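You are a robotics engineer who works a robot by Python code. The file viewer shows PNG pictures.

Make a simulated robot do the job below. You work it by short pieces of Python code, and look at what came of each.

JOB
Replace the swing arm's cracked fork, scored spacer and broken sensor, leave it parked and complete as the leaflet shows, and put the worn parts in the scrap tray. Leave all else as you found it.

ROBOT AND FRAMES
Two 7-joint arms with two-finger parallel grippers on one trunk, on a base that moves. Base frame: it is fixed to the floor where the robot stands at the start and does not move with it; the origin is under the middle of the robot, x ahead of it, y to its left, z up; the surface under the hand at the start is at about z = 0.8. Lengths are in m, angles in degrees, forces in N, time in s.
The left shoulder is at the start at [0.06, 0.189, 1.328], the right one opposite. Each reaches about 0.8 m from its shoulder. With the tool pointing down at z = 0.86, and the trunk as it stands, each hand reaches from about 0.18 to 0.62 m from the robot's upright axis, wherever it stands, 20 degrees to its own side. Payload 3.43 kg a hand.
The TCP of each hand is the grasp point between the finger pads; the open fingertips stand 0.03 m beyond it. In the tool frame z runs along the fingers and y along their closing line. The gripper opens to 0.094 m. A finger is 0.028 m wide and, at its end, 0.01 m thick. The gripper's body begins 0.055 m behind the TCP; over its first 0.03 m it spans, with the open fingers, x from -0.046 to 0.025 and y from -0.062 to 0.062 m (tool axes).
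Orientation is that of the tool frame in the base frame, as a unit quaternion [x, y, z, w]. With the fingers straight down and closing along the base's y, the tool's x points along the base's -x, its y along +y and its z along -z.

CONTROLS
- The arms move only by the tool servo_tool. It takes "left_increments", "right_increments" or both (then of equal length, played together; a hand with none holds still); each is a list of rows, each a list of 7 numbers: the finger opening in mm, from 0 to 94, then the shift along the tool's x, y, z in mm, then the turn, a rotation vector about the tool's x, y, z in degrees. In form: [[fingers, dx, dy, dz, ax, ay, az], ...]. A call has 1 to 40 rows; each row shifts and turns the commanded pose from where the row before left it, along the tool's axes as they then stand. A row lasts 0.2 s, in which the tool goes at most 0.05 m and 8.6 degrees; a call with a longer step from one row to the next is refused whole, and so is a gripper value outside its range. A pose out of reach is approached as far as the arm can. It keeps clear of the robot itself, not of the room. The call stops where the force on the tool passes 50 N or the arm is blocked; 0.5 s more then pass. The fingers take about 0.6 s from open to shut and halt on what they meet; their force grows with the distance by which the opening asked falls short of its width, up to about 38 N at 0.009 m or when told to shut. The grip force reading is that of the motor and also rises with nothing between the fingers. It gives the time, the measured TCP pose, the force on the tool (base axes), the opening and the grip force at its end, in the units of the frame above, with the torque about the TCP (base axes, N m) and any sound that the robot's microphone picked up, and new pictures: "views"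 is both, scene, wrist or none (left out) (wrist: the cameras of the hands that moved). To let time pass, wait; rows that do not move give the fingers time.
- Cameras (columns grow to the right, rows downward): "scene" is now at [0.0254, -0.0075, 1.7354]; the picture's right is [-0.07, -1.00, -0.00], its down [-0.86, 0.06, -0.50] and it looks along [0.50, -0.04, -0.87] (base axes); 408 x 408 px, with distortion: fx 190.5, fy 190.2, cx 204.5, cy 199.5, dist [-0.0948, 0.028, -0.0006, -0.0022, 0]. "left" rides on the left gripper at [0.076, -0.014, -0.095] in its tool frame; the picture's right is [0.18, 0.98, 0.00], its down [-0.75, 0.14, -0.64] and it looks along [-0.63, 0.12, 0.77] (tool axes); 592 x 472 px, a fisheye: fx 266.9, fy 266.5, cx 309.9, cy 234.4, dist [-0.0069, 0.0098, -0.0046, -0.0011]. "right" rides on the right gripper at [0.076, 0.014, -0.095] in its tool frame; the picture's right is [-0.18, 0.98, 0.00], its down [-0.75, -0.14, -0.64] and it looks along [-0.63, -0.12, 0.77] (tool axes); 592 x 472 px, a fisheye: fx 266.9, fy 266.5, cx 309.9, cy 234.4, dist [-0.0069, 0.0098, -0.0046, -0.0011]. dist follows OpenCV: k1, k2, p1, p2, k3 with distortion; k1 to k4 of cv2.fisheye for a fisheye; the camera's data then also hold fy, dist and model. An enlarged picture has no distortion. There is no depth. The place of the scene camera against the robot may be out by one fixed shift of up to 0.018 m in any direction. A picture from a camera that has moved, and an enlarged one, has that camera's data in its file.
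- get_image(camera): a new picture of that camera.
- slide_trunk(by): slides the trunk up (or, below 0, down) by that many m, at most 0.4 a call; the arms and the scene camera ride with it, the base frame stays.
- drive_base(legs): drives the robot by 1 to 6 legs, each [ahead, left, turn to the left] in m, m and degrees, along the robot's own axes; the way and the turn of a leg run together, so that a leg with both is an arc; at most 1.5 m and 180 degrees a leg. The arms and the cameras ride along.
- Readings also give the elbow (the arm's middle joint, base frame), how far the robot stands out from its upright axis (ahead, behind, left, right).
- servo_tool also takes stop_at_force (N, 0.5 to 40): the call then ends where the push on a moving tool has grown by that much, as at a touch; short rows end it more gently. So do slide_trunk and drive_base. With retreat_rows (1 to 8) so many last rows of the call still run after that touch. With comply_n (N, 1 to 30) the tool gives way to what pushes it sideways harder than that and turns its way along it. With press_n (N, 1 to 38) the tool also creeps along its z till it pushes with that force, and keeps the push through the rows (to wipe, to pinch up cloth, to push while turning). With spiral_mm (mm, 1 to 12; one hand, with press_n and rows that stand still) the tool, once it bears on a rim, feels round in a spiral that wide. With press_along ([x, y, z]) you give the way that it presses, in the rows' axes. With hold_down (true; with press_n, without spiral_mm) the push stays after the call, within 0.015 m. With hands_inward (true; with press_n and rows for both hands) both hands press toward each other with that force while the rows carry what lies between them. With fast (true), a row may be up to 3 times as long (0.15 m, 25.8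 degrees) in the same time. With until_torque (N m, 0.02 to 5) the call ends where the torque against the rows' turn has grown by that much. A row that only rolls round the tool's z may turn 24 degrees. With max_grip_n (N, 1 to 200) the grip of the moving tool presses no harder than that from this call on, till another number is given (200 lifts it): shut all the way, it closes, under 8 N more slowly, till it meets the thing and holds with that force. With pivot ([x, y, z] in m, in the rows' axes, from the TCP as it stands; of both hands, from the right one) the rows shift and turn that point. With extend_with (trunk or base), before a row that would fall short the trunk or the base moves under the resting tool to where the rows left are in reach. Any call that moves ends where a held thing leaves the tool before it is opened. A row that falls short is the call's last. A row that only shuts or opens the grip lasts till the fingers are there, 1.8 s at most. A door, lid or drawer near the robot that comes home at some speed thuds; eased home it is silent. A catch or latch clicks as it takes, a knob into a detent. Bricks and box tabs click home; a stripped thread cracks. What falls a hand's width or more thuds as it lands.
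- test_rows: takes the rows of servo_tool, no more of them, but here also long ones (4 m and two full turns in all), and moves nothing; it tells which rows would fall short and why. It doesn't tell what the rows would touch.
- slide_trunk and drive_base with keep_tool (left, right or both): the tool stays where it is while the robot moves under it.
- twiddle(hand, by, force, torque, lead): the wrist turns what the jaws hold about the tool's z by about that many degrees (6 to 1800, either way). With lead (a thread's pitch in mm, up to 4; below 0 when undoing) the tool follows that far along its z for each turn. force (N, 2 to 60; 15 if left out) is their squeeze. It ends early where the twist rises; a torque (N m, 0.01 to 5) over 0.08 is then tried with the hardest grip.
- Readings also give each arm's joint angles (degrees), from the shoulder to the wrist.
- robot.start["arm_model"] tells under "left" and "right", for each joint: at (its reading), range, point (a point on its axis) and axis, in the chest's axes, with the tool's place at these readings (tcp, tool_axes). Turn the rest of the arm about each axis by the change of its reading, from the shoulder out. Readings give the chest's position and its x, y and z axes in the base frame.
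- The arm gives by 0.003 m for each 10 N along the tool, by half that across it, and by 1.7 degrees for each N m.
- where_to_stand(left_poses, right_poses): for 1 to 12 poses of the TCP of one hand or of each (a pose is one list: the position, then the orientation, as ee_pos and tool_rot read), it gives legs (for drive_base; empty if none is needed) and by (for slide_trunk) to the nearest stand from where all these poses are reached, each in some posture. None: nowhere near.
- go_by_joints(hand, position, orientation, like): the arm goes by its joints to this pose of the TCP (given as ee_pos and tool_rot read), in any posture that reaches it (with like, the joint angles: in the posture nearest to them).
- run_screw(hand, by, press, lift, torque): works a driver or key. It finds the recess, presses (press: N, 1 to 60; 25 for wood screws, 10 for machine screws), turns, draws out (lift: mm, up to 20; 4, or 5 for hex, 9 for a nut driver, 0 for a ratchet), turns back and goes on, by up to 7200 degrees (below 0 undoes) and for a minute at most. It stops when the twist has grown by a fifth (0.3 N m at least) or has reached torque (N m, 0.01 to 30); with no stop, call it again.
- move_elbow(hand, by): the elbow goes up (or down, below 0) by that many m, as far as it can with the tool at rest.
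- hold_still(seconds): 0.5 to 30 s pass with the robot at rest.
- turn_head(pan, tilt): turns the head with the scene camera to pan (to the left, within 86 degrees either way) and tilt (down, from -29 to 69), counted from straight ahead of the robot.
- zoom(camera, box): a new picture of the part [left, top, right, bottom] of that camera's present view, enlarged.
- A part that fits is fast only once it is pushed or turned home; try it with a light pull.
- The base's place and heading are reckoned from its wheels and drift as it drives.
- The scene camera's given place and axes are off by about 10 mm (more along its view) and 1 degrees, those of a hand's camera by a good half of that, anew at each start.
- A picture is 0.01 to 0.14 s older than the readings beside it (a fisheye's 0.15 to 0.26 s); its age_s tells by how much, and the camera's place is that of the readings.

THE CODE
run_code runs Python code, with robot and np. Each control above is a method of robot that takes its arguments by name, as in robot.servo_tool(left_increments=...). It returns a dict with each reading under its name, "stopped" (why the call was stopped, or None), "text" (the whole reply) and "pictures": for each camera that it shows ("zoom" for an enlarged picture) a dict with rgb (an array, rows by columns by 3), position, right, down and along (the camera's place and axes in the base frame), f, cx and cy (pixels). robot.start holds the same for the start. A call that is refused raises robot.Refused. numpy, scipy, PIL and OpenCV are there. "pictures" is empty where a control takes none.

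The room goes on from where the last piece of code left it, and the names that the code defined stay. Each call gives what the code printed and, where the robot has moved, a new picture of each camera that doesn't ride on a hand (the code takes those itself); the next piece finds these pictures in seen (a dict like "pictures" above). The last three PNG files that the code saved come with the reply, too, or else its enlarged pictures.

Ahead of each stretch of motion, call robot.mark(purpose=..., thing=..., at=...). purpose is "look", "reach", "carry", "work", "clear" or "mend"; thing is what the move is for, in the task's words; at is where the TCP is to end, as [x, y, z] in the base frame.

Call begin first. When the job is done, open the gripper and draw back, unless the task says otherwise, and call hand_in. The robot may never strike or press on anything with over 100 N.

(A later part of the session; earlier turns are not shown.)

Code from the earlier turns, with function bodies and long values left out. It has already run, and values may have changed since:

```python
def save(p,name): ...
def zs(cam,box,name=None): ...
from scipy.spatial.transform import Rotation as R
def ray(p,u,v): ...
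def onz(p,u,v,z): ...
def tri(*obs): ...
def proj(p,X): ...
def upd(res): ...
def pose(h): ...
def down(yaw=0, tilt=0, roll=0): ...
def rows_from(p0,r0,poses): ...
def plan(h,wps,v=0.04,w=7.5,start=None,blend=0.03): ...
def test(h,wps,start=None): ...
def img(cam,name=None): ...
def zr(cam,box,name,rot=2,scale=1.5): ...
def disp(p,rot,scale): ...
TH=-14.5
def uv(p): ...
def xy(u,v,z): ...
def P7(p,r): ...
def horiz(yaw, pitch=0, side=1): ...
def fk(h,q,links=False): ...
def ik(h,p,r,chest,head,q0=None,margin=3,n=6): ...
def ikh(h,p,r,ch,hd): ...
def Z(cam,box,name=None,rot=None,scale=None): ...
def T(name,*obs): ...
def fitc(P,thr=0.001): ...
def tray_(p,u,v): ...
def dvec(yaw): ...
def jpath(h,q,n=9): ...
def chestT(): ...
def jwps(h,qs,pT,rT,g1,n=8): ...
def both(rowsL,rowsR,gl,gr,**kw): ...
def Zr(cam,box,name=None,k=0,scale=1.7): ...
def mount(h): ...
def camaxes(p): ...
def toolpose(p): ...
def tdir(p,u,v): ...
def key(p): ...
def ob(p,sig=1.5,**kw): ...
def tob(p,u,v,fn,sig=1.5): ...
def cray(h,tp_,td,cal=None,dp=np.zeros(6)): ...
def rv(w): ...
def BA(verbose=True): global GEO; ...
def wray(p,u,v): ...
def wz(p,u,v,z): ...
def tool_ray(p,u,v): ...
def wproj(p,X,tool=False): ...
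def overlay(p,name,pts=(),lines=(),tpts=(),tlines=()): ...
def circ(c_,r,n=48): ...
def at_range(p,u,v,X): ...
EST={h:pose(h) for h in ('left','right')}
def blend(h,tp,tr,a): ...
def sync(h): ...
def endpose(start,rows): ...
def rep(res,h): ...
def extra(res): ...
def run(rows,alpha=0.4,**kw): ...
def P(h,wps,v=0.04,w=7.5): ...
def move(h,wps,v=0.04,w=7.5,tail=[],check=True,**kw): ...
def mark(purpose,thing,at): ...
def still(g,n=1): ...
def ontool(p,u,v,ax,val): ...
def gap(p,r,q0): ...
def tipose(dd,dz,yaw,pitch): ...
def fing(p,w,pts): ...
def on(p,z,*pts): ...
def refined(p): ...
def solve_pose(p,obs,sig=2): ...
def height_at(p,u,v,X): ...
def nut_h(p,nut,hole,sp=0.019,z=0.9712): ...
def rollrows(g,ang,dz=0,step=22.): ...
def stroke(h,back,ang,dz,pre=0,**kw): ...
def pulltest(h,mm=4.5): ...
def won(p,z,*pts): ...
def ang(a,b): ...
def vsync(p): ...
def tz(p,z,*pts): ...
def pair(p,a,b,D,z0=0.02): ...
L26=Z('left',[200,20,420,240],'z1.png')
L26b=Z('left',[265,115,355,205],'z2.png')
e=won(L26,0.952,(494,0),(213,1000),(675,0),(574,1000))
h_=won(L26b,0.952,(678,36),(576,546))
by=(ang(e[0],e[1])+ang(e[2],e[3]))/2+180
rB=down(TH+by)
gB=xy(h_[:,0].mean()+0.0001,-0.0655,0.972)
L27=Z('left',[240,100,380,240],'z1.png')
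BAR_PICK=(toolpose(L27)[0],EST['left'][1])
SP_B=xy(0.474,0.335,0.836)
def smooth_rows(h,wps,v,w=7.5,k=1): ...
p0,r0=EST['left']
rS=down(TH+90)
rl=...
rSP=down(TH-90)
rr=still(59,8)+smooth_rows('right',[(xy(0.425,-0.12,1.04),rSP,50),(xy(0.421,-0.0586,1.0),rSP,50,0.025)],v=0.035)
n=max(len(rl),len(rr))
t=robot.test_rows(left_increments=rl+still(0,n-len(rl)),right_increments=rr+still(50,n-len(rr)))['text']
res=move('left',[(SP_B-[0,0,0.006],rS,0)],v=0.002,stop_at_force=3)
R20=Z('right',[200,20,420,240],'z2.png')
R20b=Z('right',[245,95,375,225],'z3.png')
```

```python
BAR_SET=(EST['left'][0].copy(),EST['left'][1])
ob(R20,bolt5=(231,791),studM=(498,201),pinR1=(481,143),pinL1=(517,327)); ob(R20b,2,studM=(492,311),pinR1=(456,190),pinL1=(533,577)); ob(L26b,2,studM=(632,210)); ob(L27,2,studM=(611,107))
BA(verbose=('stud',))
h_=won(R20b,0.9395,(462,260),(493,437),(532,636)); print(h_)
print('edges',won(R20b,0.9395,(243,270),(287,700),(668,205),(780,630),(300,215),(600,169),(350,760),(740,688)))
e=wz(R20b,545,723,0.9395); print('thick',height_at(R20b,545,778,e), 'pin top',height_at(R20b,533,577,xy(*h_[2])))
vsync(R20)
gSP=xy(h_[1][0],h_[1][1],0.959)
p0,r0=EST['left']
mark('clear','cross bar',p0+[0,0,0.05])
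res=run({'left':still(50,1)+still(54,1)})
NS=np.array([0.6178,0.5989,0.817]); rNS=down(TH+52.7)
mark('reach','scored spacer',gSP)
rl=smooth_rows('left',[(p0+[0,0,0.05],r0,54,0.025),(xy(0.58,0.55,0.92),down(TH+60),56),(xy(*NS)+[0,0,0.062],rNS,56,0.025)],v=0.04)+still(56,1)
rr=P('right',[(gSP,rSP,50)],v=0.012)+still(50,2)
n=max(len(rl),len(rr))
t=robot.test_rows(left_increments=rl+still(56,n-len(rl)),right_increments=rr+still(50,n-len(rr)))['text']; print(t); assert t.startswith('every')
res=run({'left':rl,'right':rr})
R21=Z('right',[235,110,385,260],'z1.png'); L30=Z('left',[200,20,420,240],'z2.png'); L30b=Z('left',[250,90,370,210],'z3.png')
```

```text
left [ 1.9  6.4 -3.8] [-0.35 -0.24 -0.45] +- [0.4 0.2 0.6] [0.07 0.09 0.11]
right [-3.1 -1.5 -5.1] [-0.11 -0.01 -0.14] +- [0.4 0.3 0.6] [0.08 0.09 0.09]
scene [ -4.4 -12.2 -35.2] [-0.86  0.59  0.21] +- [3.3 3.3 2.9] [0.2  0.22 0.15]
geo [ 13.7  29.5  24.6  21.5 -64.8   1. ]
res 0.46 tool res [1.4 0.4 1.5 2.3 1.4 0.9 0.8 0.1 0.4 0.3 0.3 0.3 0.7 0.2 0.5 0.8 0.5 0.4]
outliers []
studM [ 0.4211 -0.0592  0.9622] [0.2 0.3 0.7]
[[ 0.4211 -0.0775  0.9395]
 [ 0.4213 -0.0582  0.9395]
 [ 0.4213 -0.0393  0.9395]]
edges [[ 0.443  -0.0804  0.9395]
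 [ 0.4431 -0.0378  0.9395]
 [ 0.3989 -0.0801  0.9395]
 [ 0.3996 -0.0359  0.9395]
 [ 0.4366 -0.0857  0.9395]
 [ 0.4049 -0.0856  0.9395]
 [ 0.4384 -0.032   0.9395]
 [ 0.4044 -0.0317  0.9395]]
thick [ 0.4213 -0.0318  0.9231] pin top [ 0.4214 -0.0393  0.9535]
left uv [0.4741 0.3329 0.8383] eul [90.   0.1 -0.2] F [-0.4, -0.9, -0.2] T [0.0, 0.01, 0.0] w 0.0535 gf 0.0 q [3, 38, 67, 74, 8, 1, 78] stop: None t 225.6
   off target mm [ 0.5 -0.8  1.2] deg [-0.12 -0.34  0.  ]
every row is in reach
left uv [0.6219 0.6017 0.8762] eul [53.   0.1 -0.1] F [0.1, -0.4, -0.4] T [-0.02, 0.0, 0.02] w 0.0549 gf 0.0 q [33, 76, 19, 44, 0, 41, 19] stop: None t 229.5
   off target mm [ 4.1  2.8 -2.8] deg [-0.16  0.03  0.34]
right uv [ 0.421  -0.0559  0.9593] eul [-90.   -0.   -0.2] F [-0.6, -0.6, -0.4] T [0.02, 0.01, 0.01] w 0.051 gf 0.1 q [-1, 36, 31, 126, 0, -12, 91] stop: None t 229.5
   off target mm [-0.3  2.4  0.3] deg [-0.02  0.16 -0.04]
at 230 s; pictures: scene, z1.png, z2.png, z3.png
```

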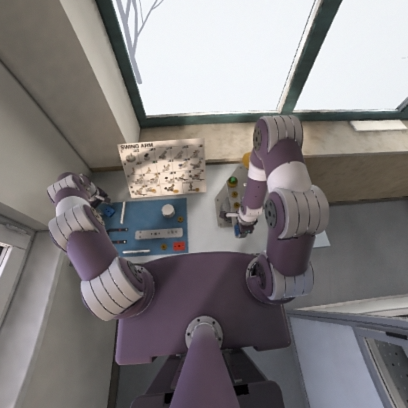

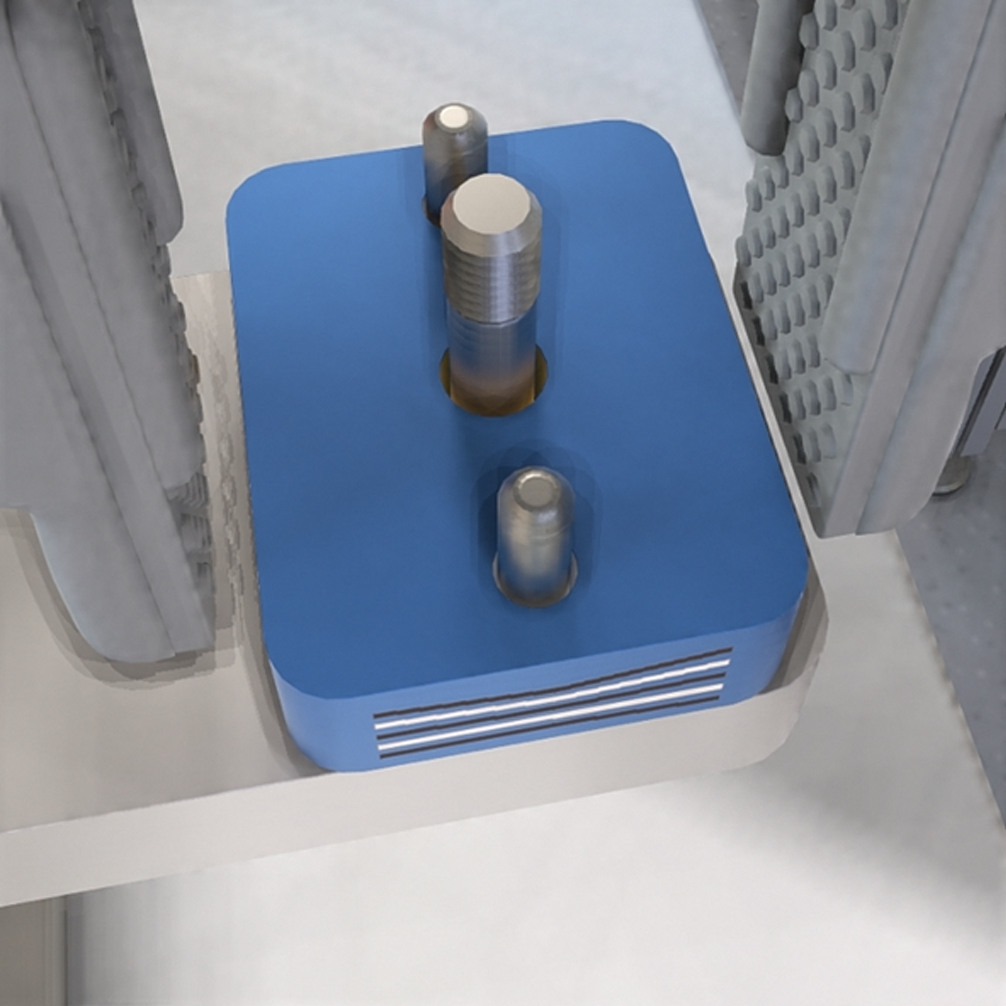

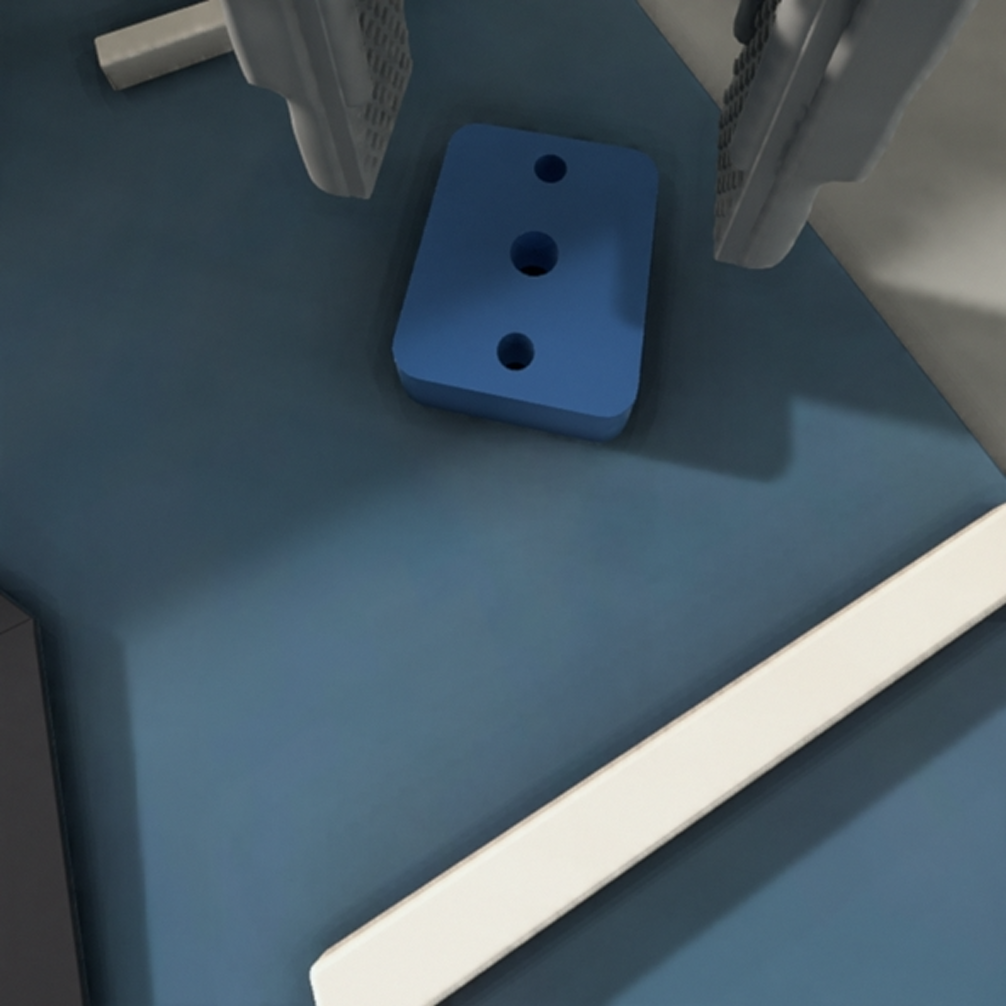

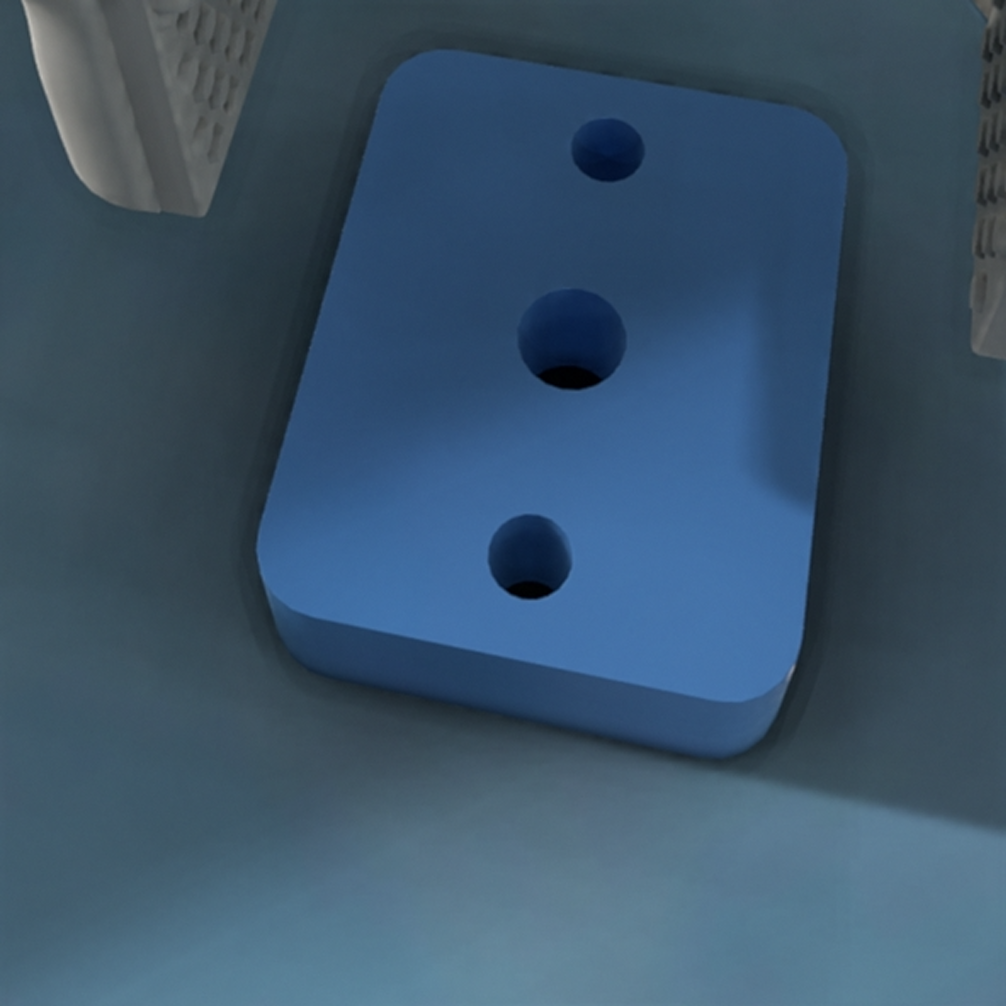

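```python
ob(R21,2,studM=(491,203),pinR1=(453,117),pinL1=(536,490)); BA(verbose=('stud','pinR1','pinL1'))
print(pair(L30b,(608,150),(530,556),0.038))
nh=won(L30b,0.819,(608,150),(572,339),(530,556)); print(nh,np.linalg.norm(np.diff(nh,axis=0),axis=1),ang(nh[2],nh[0]))
ne=won(L30b,0.819,(379,100),(258,530),(846,180),(804,630),(470,51),(780,103),(330,619),(710,700)); c_=nh[1]; print(np.array([R.from_euler('z',-ang(nh[2],nh[0]),degrees=True).apply(x-c_) for x in ne])*1000)
res=run({'right':still(0,2)})
SP_SP=xy(0.599,-0.41,0.856)
mark('carry','scored spacer',SP_SP)
p0,r0=EST['right']
res=move('right',[(p0+[0,0,0.05],r0,0)],v=0.005,stop_at_force=12,tail=still(0,1))
R22=Z('right',[200,20,420,240],'z1.png')
```

```text
left [ 1.9  6.4 -3.9] [-0.35 -0.24 -0.45] +- [0.4 0.2 0.6] [0.07 0.09 0.11]
right [-3.1 -1.4 -5.1] [-0.11 -0.01 -0.13] +- [0.4 0.3 0.6] [0.08 0.09 0.09]
scene [ -4.4 -12.2 -35.2] [-0.87  0.59  0.21] +- [3.3 3.3 2.9] [0.2  0.22 0.15]
geo [ 13.8  29.5  24.6  21.6 -64.8   1. ]
res 0.45 tool res [1.4 0.4 1.5 2.3 1.4 0.9 0.8 0.1 0.4 0.3 0.3 0.3 0.7 0.2 0.5 0.8 0.5 0.4]
outliers []
pinL1 [ 0.4212 -0.0401  0.9511] [0.5 0.8 2.1]
pinR1 [ 0.4211 -0.0792  0.9499] [0.5 1.1 1.7]
studM [ 0.4211 -0.0592  0.9621] [0.2 0.3 0.7]
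(array([ 5.2497,  1.409 , 56.9999]), np.float64(0.3994867087424289))
[[0.6283 0.6136 0.819 ]
 [0.6167 0.5984 0.819 ]
 [0.6052 0.5833 0.819 ]] [0.0191 0.019 ] 52.63839076270399
[[ 20.1872  22.2243   0.    ]
 [-21.3281  22.1013   0.    ]
 [ 20.3041 -21.9394   0.    ]
 [-20.3974 -22.1742   0.    ]
 [ 27.2849  14.9151   0.    ]
 [ 27.334  -15.1015   0.    ]
 [-26.9599  14.5661   0.    ]
 [-27.0205 -15.6191   0.    ]]
right uv [ 0.4208 -0.0559  0.9594] eul [-90.   -0.1  -0.2] F [0.6, 0.0, 1.4] T [0.06, 0.04, 0.0] w 0.0433 gf 37.5 q [-1, 36, 31, 126, 0, -12, 91] stop: None t 230.5
   off target mm [-0.4  1.4  0.3] deg [-0.1   0.17 -0.02]
right uv [ 0.4199 -0.0585  1.009 ] eul [-89.9  -0.2  -0.1] F [0.5, -1.0, -0.6] T [-0.02, -0.01, -0.02] w 0.0433 gf 38.4 q [0, 26, 27, 132, 1, -5, 89] stop: None t 233.3
   off target mm [-1.1 -1.8 -0.2] deg [-0.13  0.01  0.15]
at 233 s; pictures: scene, z1.png
```

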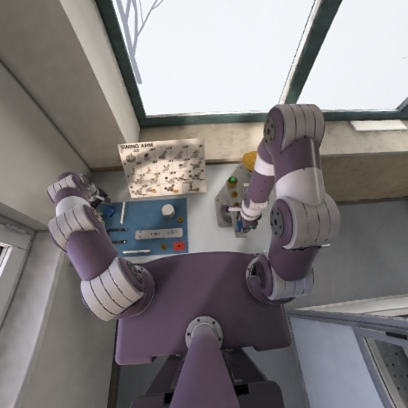

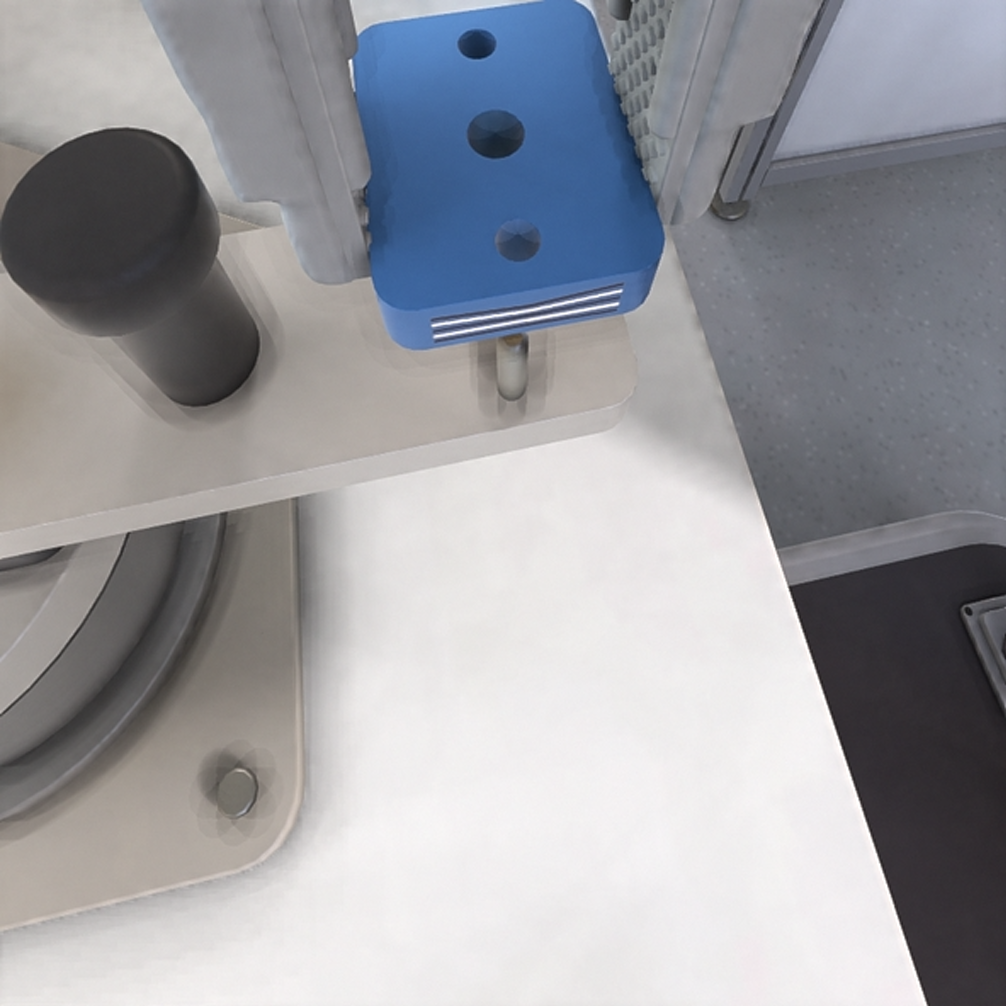

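```python
SP_SP=xy(0.599,-0.411,0.8535); rT=down(TH-90,4,4)
p0,r0=EST['right']
wpR=[(xy(0.425,-0.11,1.03),r0,0,0.03),(xy(0.48,-0.27,1.02),down(TH-90),0),(xy(0.59,-0.405,0.94),down(TH-90,5,5),0),(SP_SP+[0,0,0.014],rT,0,0.03)]
t=robot.test_rows(right_increments=P('right',wpR+[(SP_SP-[0,0,0.008],rT,0)]))['text']; print(t); assert t.startswith('every')
vsync(L30)
gNS=xy(nh[1][0],nh[1][1],0.8375); rNS=down(TH+52.6)
rr=P('right',wpR); rl=P('left',[(gNS+[0,0,0.02],rNS,53),(gNS,rNS,52)],v=0.008)+still(52,2)
res=run({'left':rl,'right':rr})
res=move('right',[(SP_SP-[0,0,0.008],rT,0)],v=0.003,stop_at_force=3)
R23=img('right'); save(disp(R23,2,2),'z1.png'); L31=Z('left',[240,110,380,250],'z2.png')
```

```text
every row is in reach
left uv [0.6146 0.5986 0.8387] eul [52.6 -0.4 -0.1] F [0.0, 0.6, -0.2] T [0.02, -0.02, 0.0] w 0.0526 gf 0.0 q [34, 81, 19, 41, 0, 38, 19] stop: None t 237.3
   off target mm [-2.2  0.3  1.2] deg [ 0.25 -0.38 -0.03]
right uv [ 0.5997 -0.4117  0.8681] eul [-90.1  -4.    4. ] F [-0.6, -0.2, -1.4] T [0.01, 0.0, -0.01] w 0.0433 gf 38.0 q [41, 84, 3, 54, -1, 34, 50] stop: None t 237.3
   off target mm [ 0.7 -0.7  0.6] deg [ 0.02 -0.02 -0.11]
right uv [ 0.6    -0.4109  0.8532] eul [-90.1  -4.    4. ] F [-1.2, 0.5, 0.4] T [0.07, 0.03, 0.03] w 0.0433 gf 38.1 q [41, 88, 2, 50, -1, 34, 50] stop: stopped in row 8 (right hand): the force on the tool changed by as much as was asked; the commanded pose now lies on the row's line, as far along as the tool got t 239.3
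   off target mm [1.  0.1 7.7] deg [ 0.02 -0.02 -0.11]
   > stopped in row 8 (right hand): the force on the tool changed by as much as was asked; the commanded pose now lies on the row's line, as far along as the tool got
at 239 s; pictures: scene, z1.png, z2.png
```

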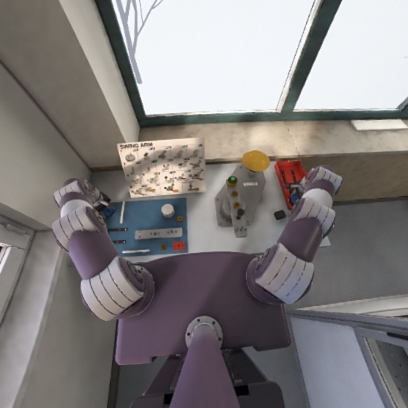

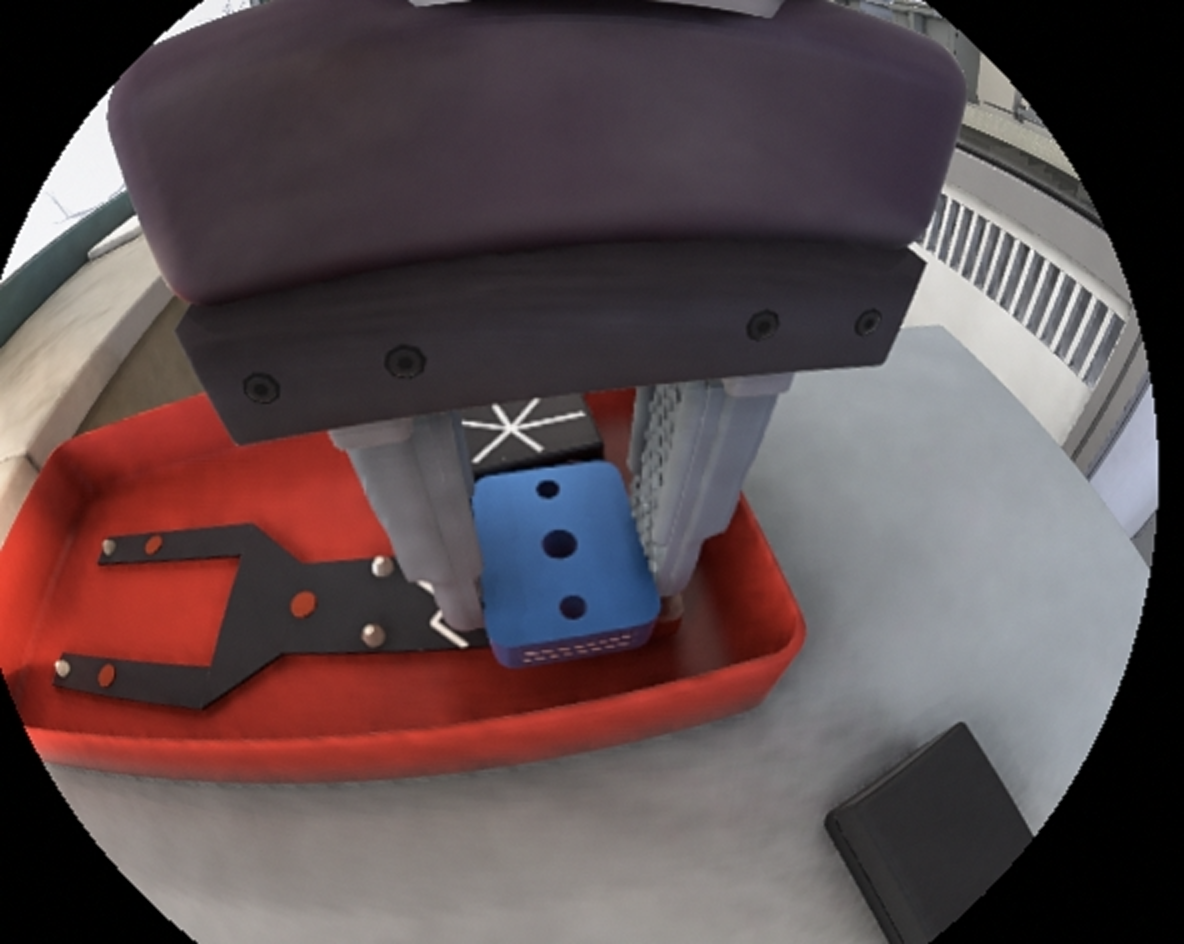

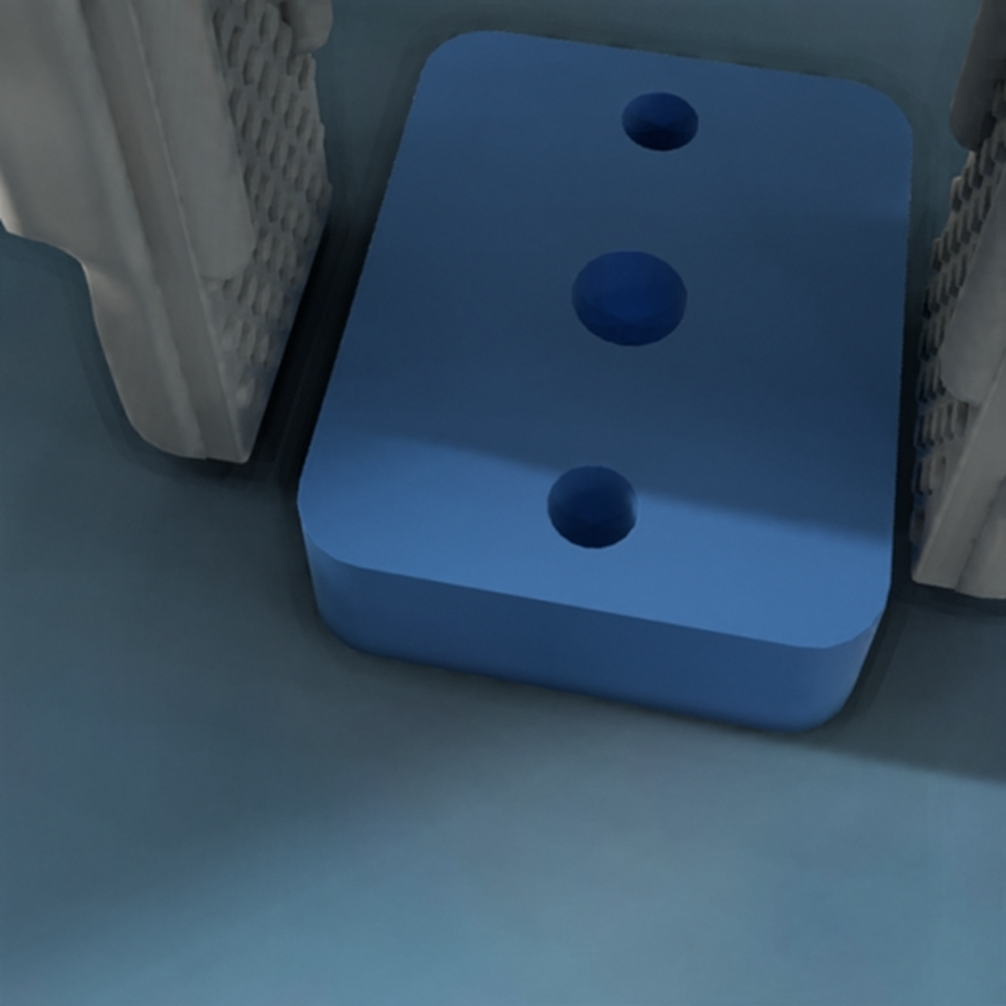

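```python
p0,r0=EST['right']
mark('clear','scored spacer',p0+[0,0,0.06])
res=run({'right':still(52,2),'left':still(0,2)})
WS=np.array([0.472,0.338,0.8166]); rWS=down(TH)
mark('reach','washer',xy(*WS)+[0,0,0.029])
pl,rl_=EST['left']
rl=P('left',[(pl+[0,0,0.05],rl_,0,0.02)])
rr=smooth_rows('right',[(p0+r0.apply([0,0,-0.07]),r0,52,0.03),(xy(0.47,-0.22,1.06),down(TH-65),40),(xy(0.43,0.10,1.06),down(TH-25),30),(xy(0.465,0.31,0.95),down(TH-3),30),(xy(*WS)+[0,0,0.058],rWS,30,0.03)],v=0.048)+still(30,1)
n=len(rr); print(n)
t=robot.test_rows(left_increments=rl+still(0,n-len(rl)),right_increments=rr)['text']; print(t); assert t.startswith('every')
res=run({'left':rl,'right':rr})
R24=Z('right',[200,20,420,240],'z1.png'); R24b=Z('right',[265,115,355,205],'z2.png'); L32=Z('left',[240,110,380,250],'z3.png')
```

```text
right uv [ 0.6    -0.4111  0.8532] eul [-89.6  -4.    4. ] F [0.2, 0.3, 0.6] T [0.0, 0.0, 0.01] w 0.052 gf 0.0 q [41, 88, 2, 50, -1, 34, 49] stop: None t 240.3
   off target mm [ 0.1 -0.2  0. ] deg [-0.02  0.01  0.48]
left uv [0.6147 0.599  0.8388] eul [52.4 -0.4 -0. ] F [0.8, 0.3, 0.6] T [0.02, -0.05, -0.02] w 0.043 gf 38.0 q [34, 81, 19, 41, 0, 39, 19] stop: None t 240.3
   off target mm [-1.2  0.5  0.8] deg [ 0.18 -0.07 -0.17]
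27
every row is in reach
left uv [0.6128 0.5976 0.8907] eul [52.6 -0.2 -0.1] F [-0.2, 0.5, -1.5] T [-0.01, 0.01, 0.0] w 0.043 gf 37.7 q [33, 70, 22, 49, 0, 38, 19] stop: None t 246.8
   off target mm [-2.6 -1.1  2.4] deg [-0.05 -0.01  0.05]
right uv [0.47   0.3376 0.8738] eul [-0.2 -0.  -0.2] F [-0.1, 0.5, -0.7] T [0.01, -0.01, 0.02] w 0.0301 gf 0.0 q [-55, 74, 12, 63, 0, 31, 55] stop: None t 246.8
   off target mm [-2.  -0.4 -0.8] deg [-0.23 -0.03 -0.2 ]
at 247 s; pictures: scene, z1.png, z2.png, z3.png
```

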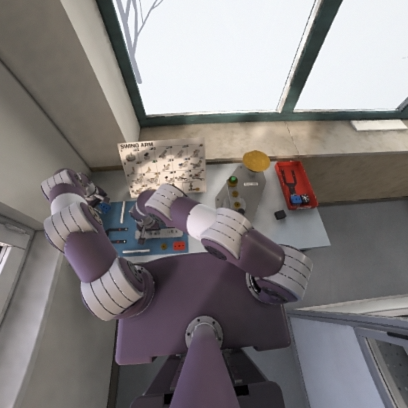

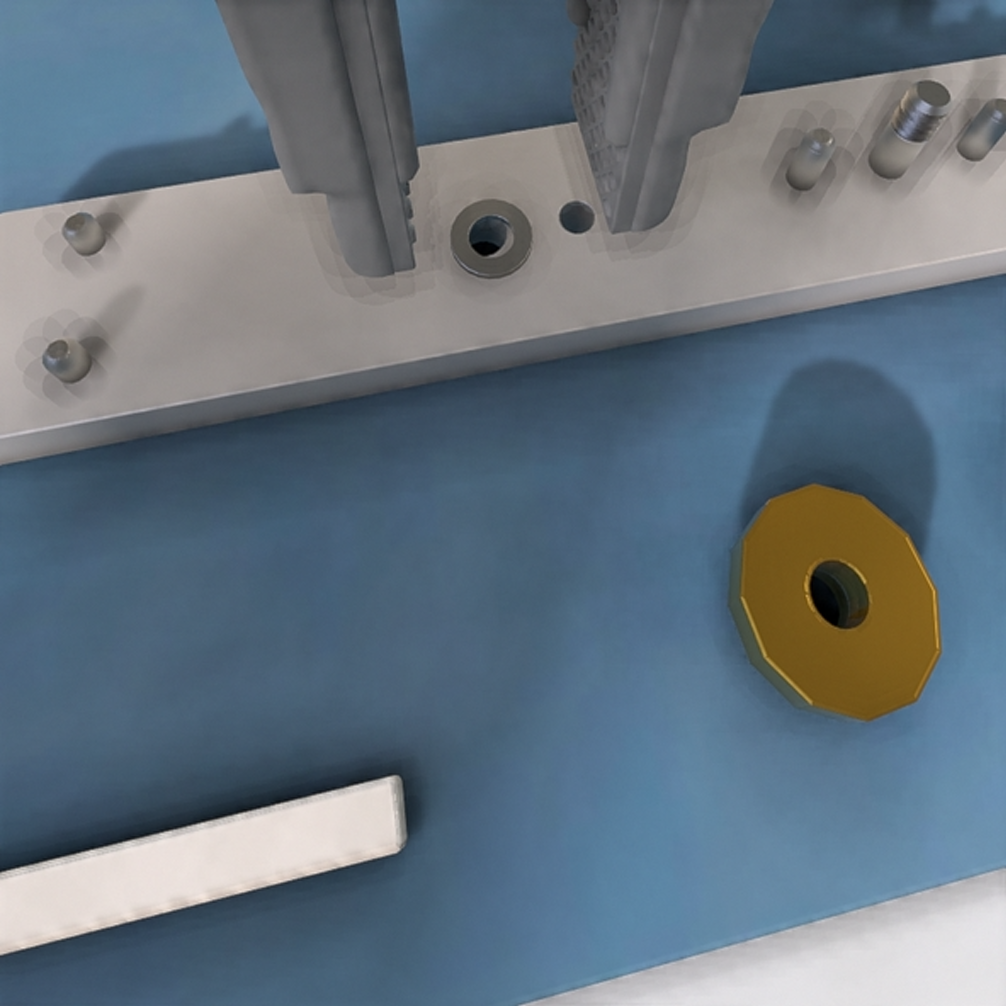

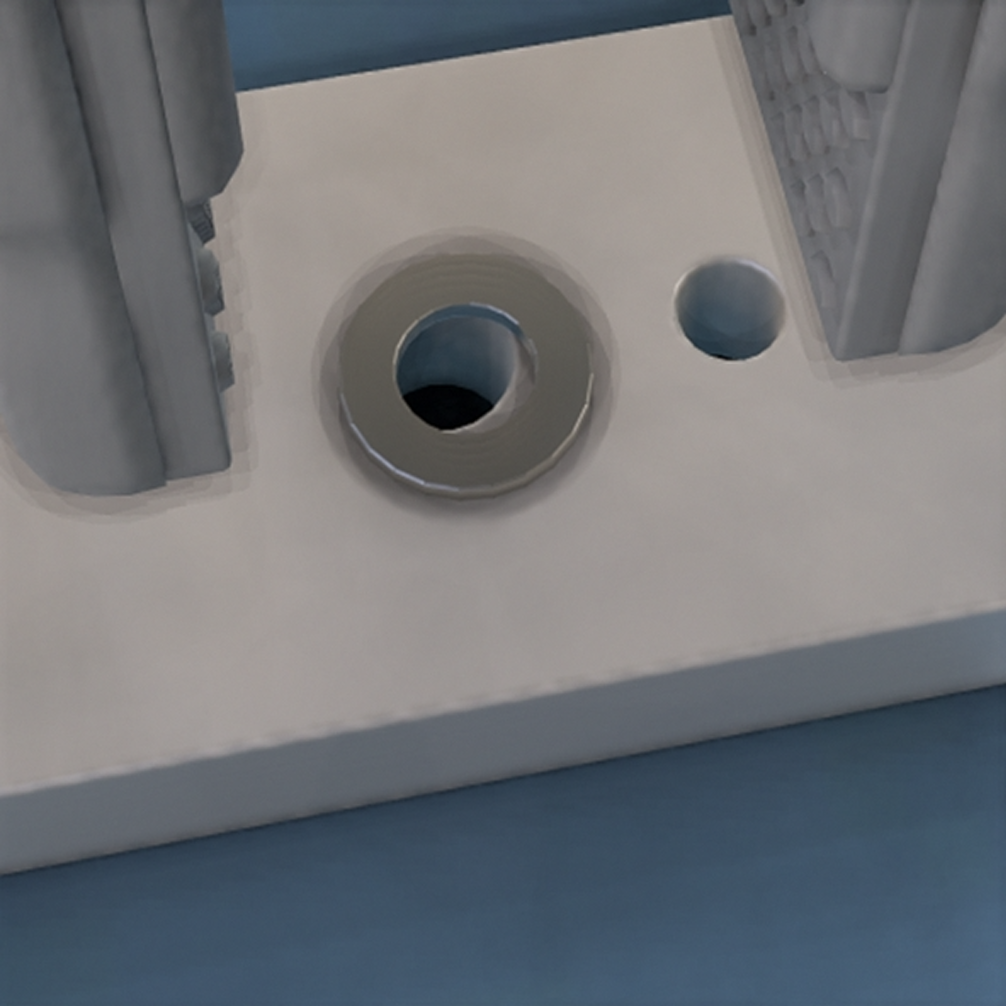

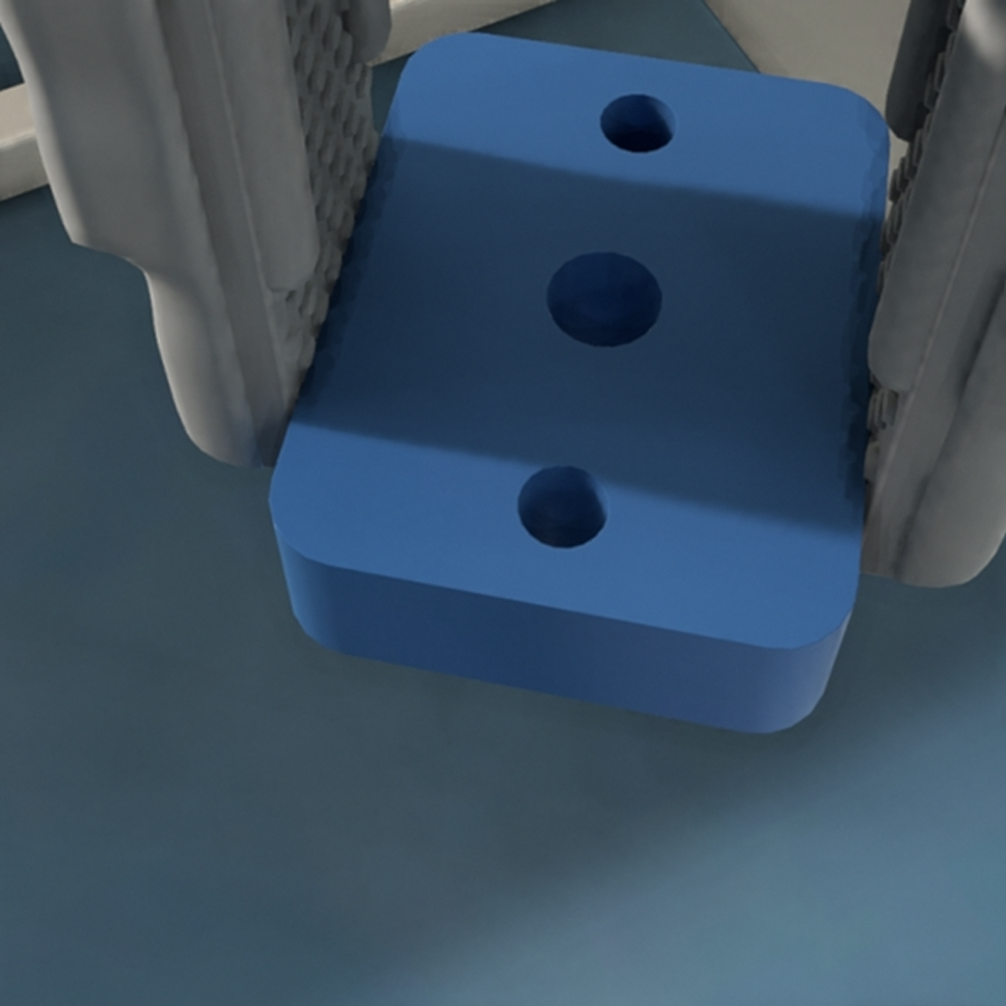

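```python
WS=won(R24b,0.8166,(467,371))[0]; print(WS,won(R24b,0.815,(730,308)),'nut',won(R24,0.818,(838,594)))
print('bar pins: sensor',won(R24,0.823,(80,219),(57,350)),'stud',won(R24,0.841,(932,94)))
print('spacer in tool',pair(L32,(638,123),(563,506),0.038), tz(L32,0.0195,(638,123),(604,299),(563,506)))
vsync(R24)
g=xy(WS[0],WS[1],0.845)
res=move('right',[(g+[0,0,0.008],rWS,24)],v=0.012)
res=move('right',[(g-[0,0,0.005],rWS,24)],v=0.002,stop_at_force=2.5)
R25=Z('right',[255,130,355,230]); overlay(R25,'z1.png',tpts=[(0,0,0.0284)]); print(uv(toolpose(R25)[0]))
```

```text
[0.4734 0.3388 0.8166] [[0.4753 0.3211 0.815 ]] nut [[0.4055 0.2978 0.818 ]]
bar pins: sensor [[0.4884 0.4158 0.823 ]
 [0.4634 0.4166 0.823 ]] stud [[0.4747 0.2545 0.841 ]]
spacer in tool (array([-1.3713,  0.1447, 19.7444]), np.float64(0.2998537787606725)) [[-20.1685   0.0295  19.5   ]
 [ -1.1458   0.0918  19.5   ]
 [ 17.7527   0.228   19.5   ]]
right uv [0.4738 0.3391 0.8543] eul [ 0.1 -0.1  0.1] F [0.4, -0.4, 0.4] T [-0.02, 0.01, -0.01] w 0.0239 gf 0.0 q [-55, 78, 11, 60, 0, 31, 55] stop: None t 248.2
   off target mm [0.4 0.3 1.3] deg [ 0.13 -0.1   0.14]
right uv [0.4722 0.3391 0.8473] eul [ 0.1 -0.1  0.1] F [0.7, -0.4, 0.5] T [0.02, -0.01, -0.01] w 0.0239 gf 0.1 q [-55, 79, 11, 59, 0, 31, 55] stop: stopped in row 6 (right hand): the force on the tool changed by as much as was asked; the commanded pose now lies on the row's line, as far along as the tool got t 249.9
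   off target mm [-1.1  0.3  7.3] deg [ 0.13 -0.1   0.14]
   > stopped in row 6 (right hand): the force on the tool changed by as much as was asked; the commanded pose now lies on the row's line, as far along as the tool got
[0.4729 0.3391 0.848 ]
at 250 s; pictures: scene, z1.png
```

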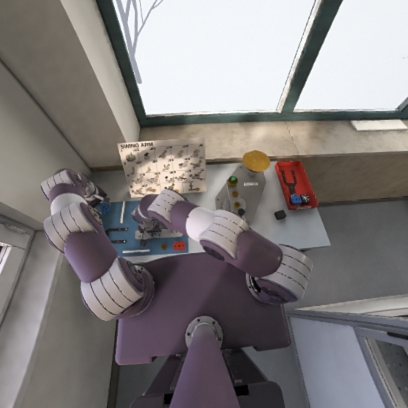

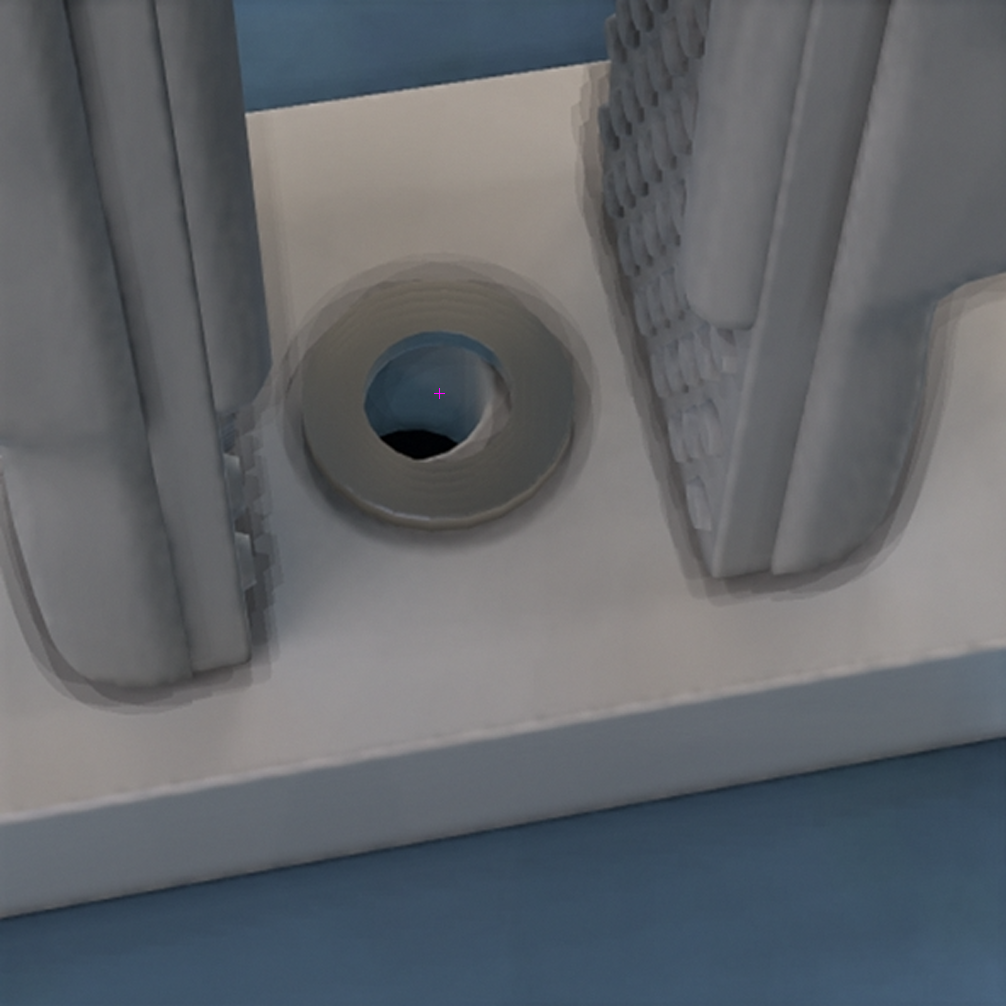

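```python
res=run({'right':[[21,0,0,0.8,0,0,0]]+still(0,2)},max_grip_n=12)
R26=Z('right',[255,130,355,230],'z1.png')
mark('carry','washer',xy(0.4211,-0.059,0.984))
p0,r0=EST['right']
res=move('right',[(p0+[0,0,0.03],r0,0)],v=0.008,tail=still(0,2))
R27=Z('right',[255,130,355,230]); overlay(R27,'z2.png',tpts=[(0,0,0.0284)],tlines=[circ((0,0,0.0284),0.008)])
```

```text
right uv [0.4727 0.3392 0.848 ] eul [0.1 0.  0. ] F [-0.5, 0.6, 3.1] T [-0.01, -0.04, -0.01] w 0.0152 gf 10.3 q [-55, 79, 11, 58, 0, 31, 55] stop: None t 251.2
   off target mm [0.5 0.  1.5] deg [-0.13  0.1  -0.  ]
right uv [0.4737 0.3394 0.8781] eul [0.1 0.  0. ] F [0.3, 0.7, 0.1] T [0.0, -0.03, 0.0] w 0.0152 gf 9.4 q [-55, 73, 12, 63, 0, 32, 55] stop: None t 252.7
   off target mm [1.3 0.3 1. ] deg [-0.08  0.06  0.  ]
at 253 s; pictures: scene, z1.png, z2.png
```

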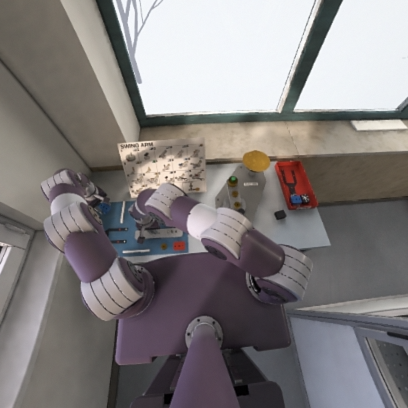

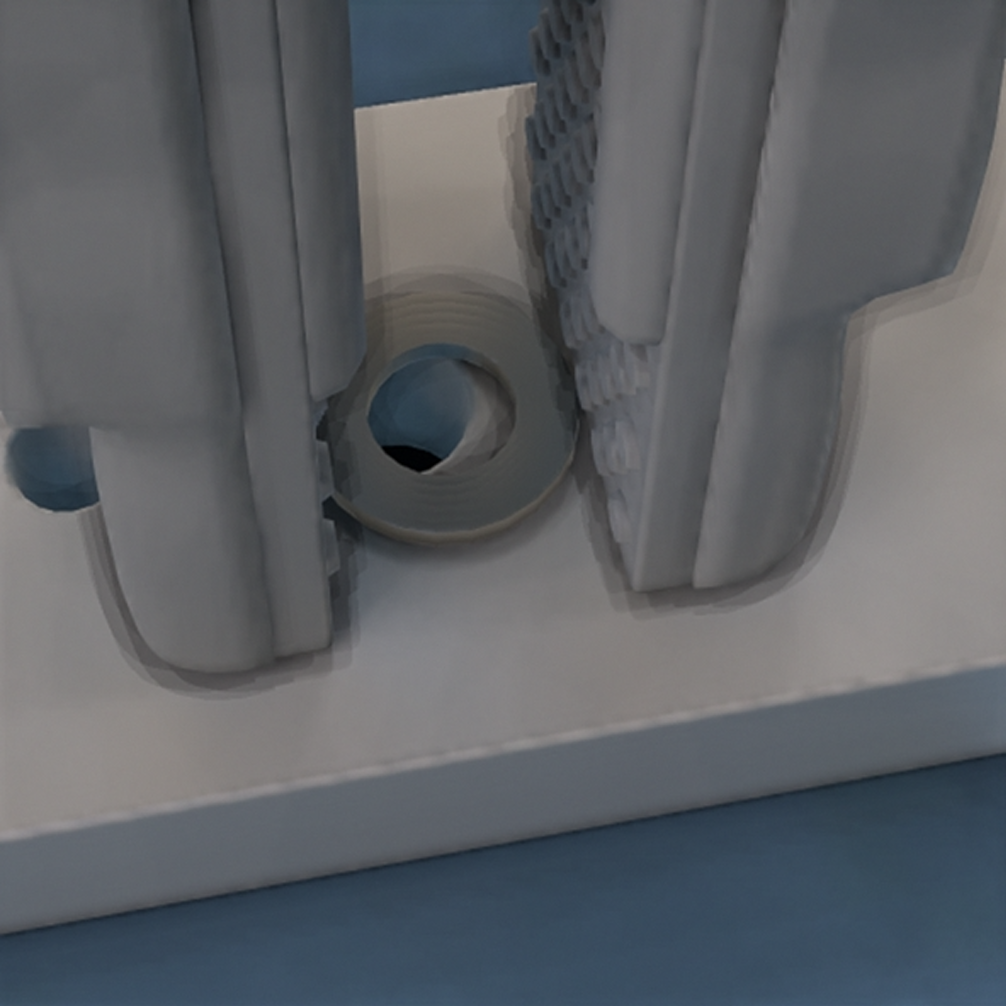

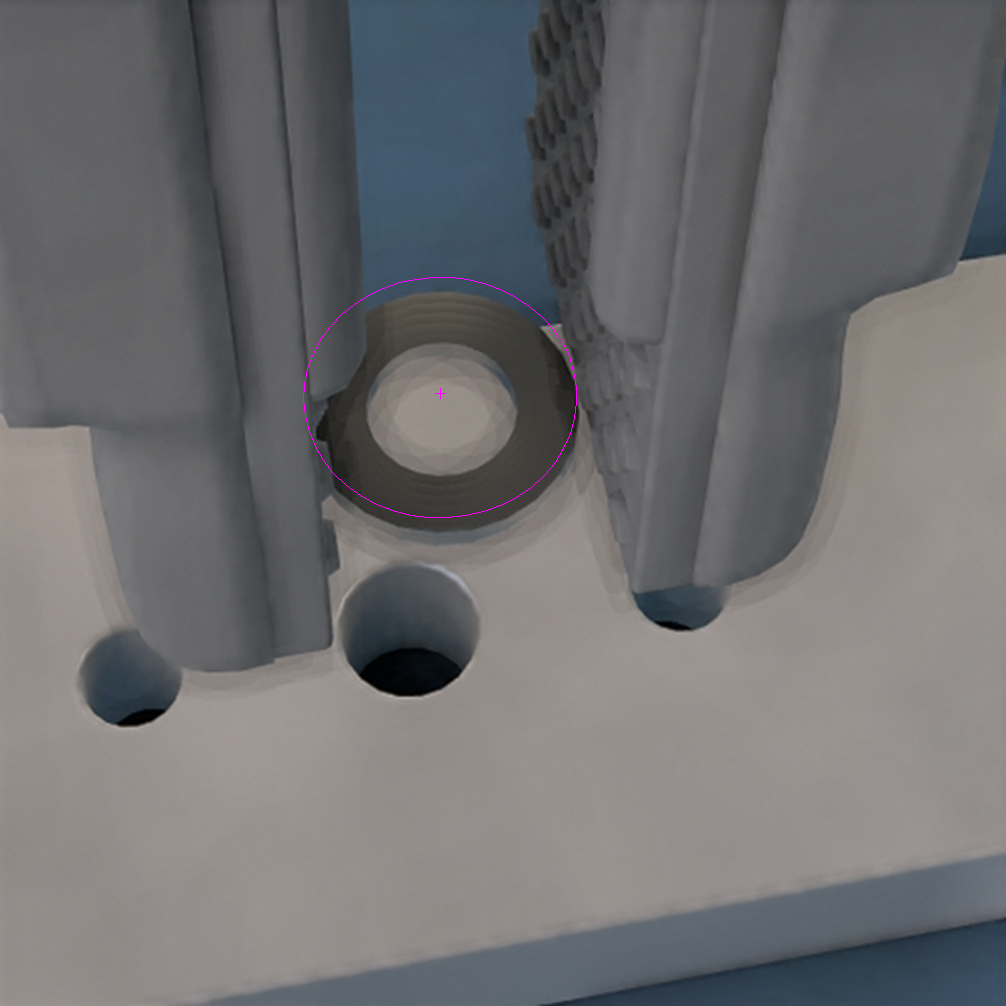

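```python
WSH_T=tz(R27,0.0288,(442,409))[0]; print(WSH_T)
STUD=xy(0.4211,-0.0588,0.962)
rM=down(TH+90)
def tcp_for(X,off,r,z):
    p=np.array(X)-r.apply([off[0]/1000,off[1]/1000,0]); p[2]=z; return p
SPC_T=np.array([-1.3,0.1])
hv=tcp_for(STUD,SPC_T,rM,1.008)
mark('carry','new spacer',tcp_for(STUD,SPC_T,rM,0.9587))
rr=smooth_rows('right',[(xy(0.465,0.30,0.97),rWS,0),(xy(0.43,0.12,1.055),rWS,0),(xy(0.41,-0.29,1.055),rWS,0)],v=0.045)
rl=still(0,5)+smooth_rows('left',[(xy(0.56,0.50,0.98),down(TH+60),0),(xy(0.45,0.15,1.05),down(TH+85),0),(hv+xy(0,0.02,0.04),rM,0),(hv+[0,0,0.02],rM,0,0.02),(hv,rM,0,0.012)],v=0.042)+still(0,2)
n=len(rl); print(len(rr),n)
t=robot.test_rows(left_increments=rl,right_increments=rr+still(0,n-len(rr)))['text']; print(t); assert t.startswith('every')
rows={'left':rl,'right':rr}
res=run(rows)
L33=Z('left',[200,20,420,240],'z1.png'); R28=Z('right',[255,130,355,230],'z2.png')
```

```text
[ 0.8267  0.0475 28.8   ]
19 30
every row is in reach
left uv [ 0.4215 -0.0597  1.0055] eul [90.1 -0.   0.3] F [0.4, 0.8, -0.8] T [0.0, 0.02, 0.0] w 0.043 gf 37.7 q [-58, 39, 32, 76, 0, 34, 148] stop: None t 259.5
   off target mm [ 0.3  0.4 -2.5] deg [0.05 0.25 0.12]
right uv [ 0.41   -0.2911  1.0525] eul [0.1 0.  0. ] F [0.8, -0.4, 0.3] T [-0.01, -0.02, 0.03] w 0.0152 gf 9.6 q [46, 21, 26, 114, 0, 19, -46] stop: None t 259.5
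   off target mm [ 0.  -1.1 -2.5] deg [-0.   -0.    0.14]
at 260 s; pictures: scene, z1.png, z2.png
```

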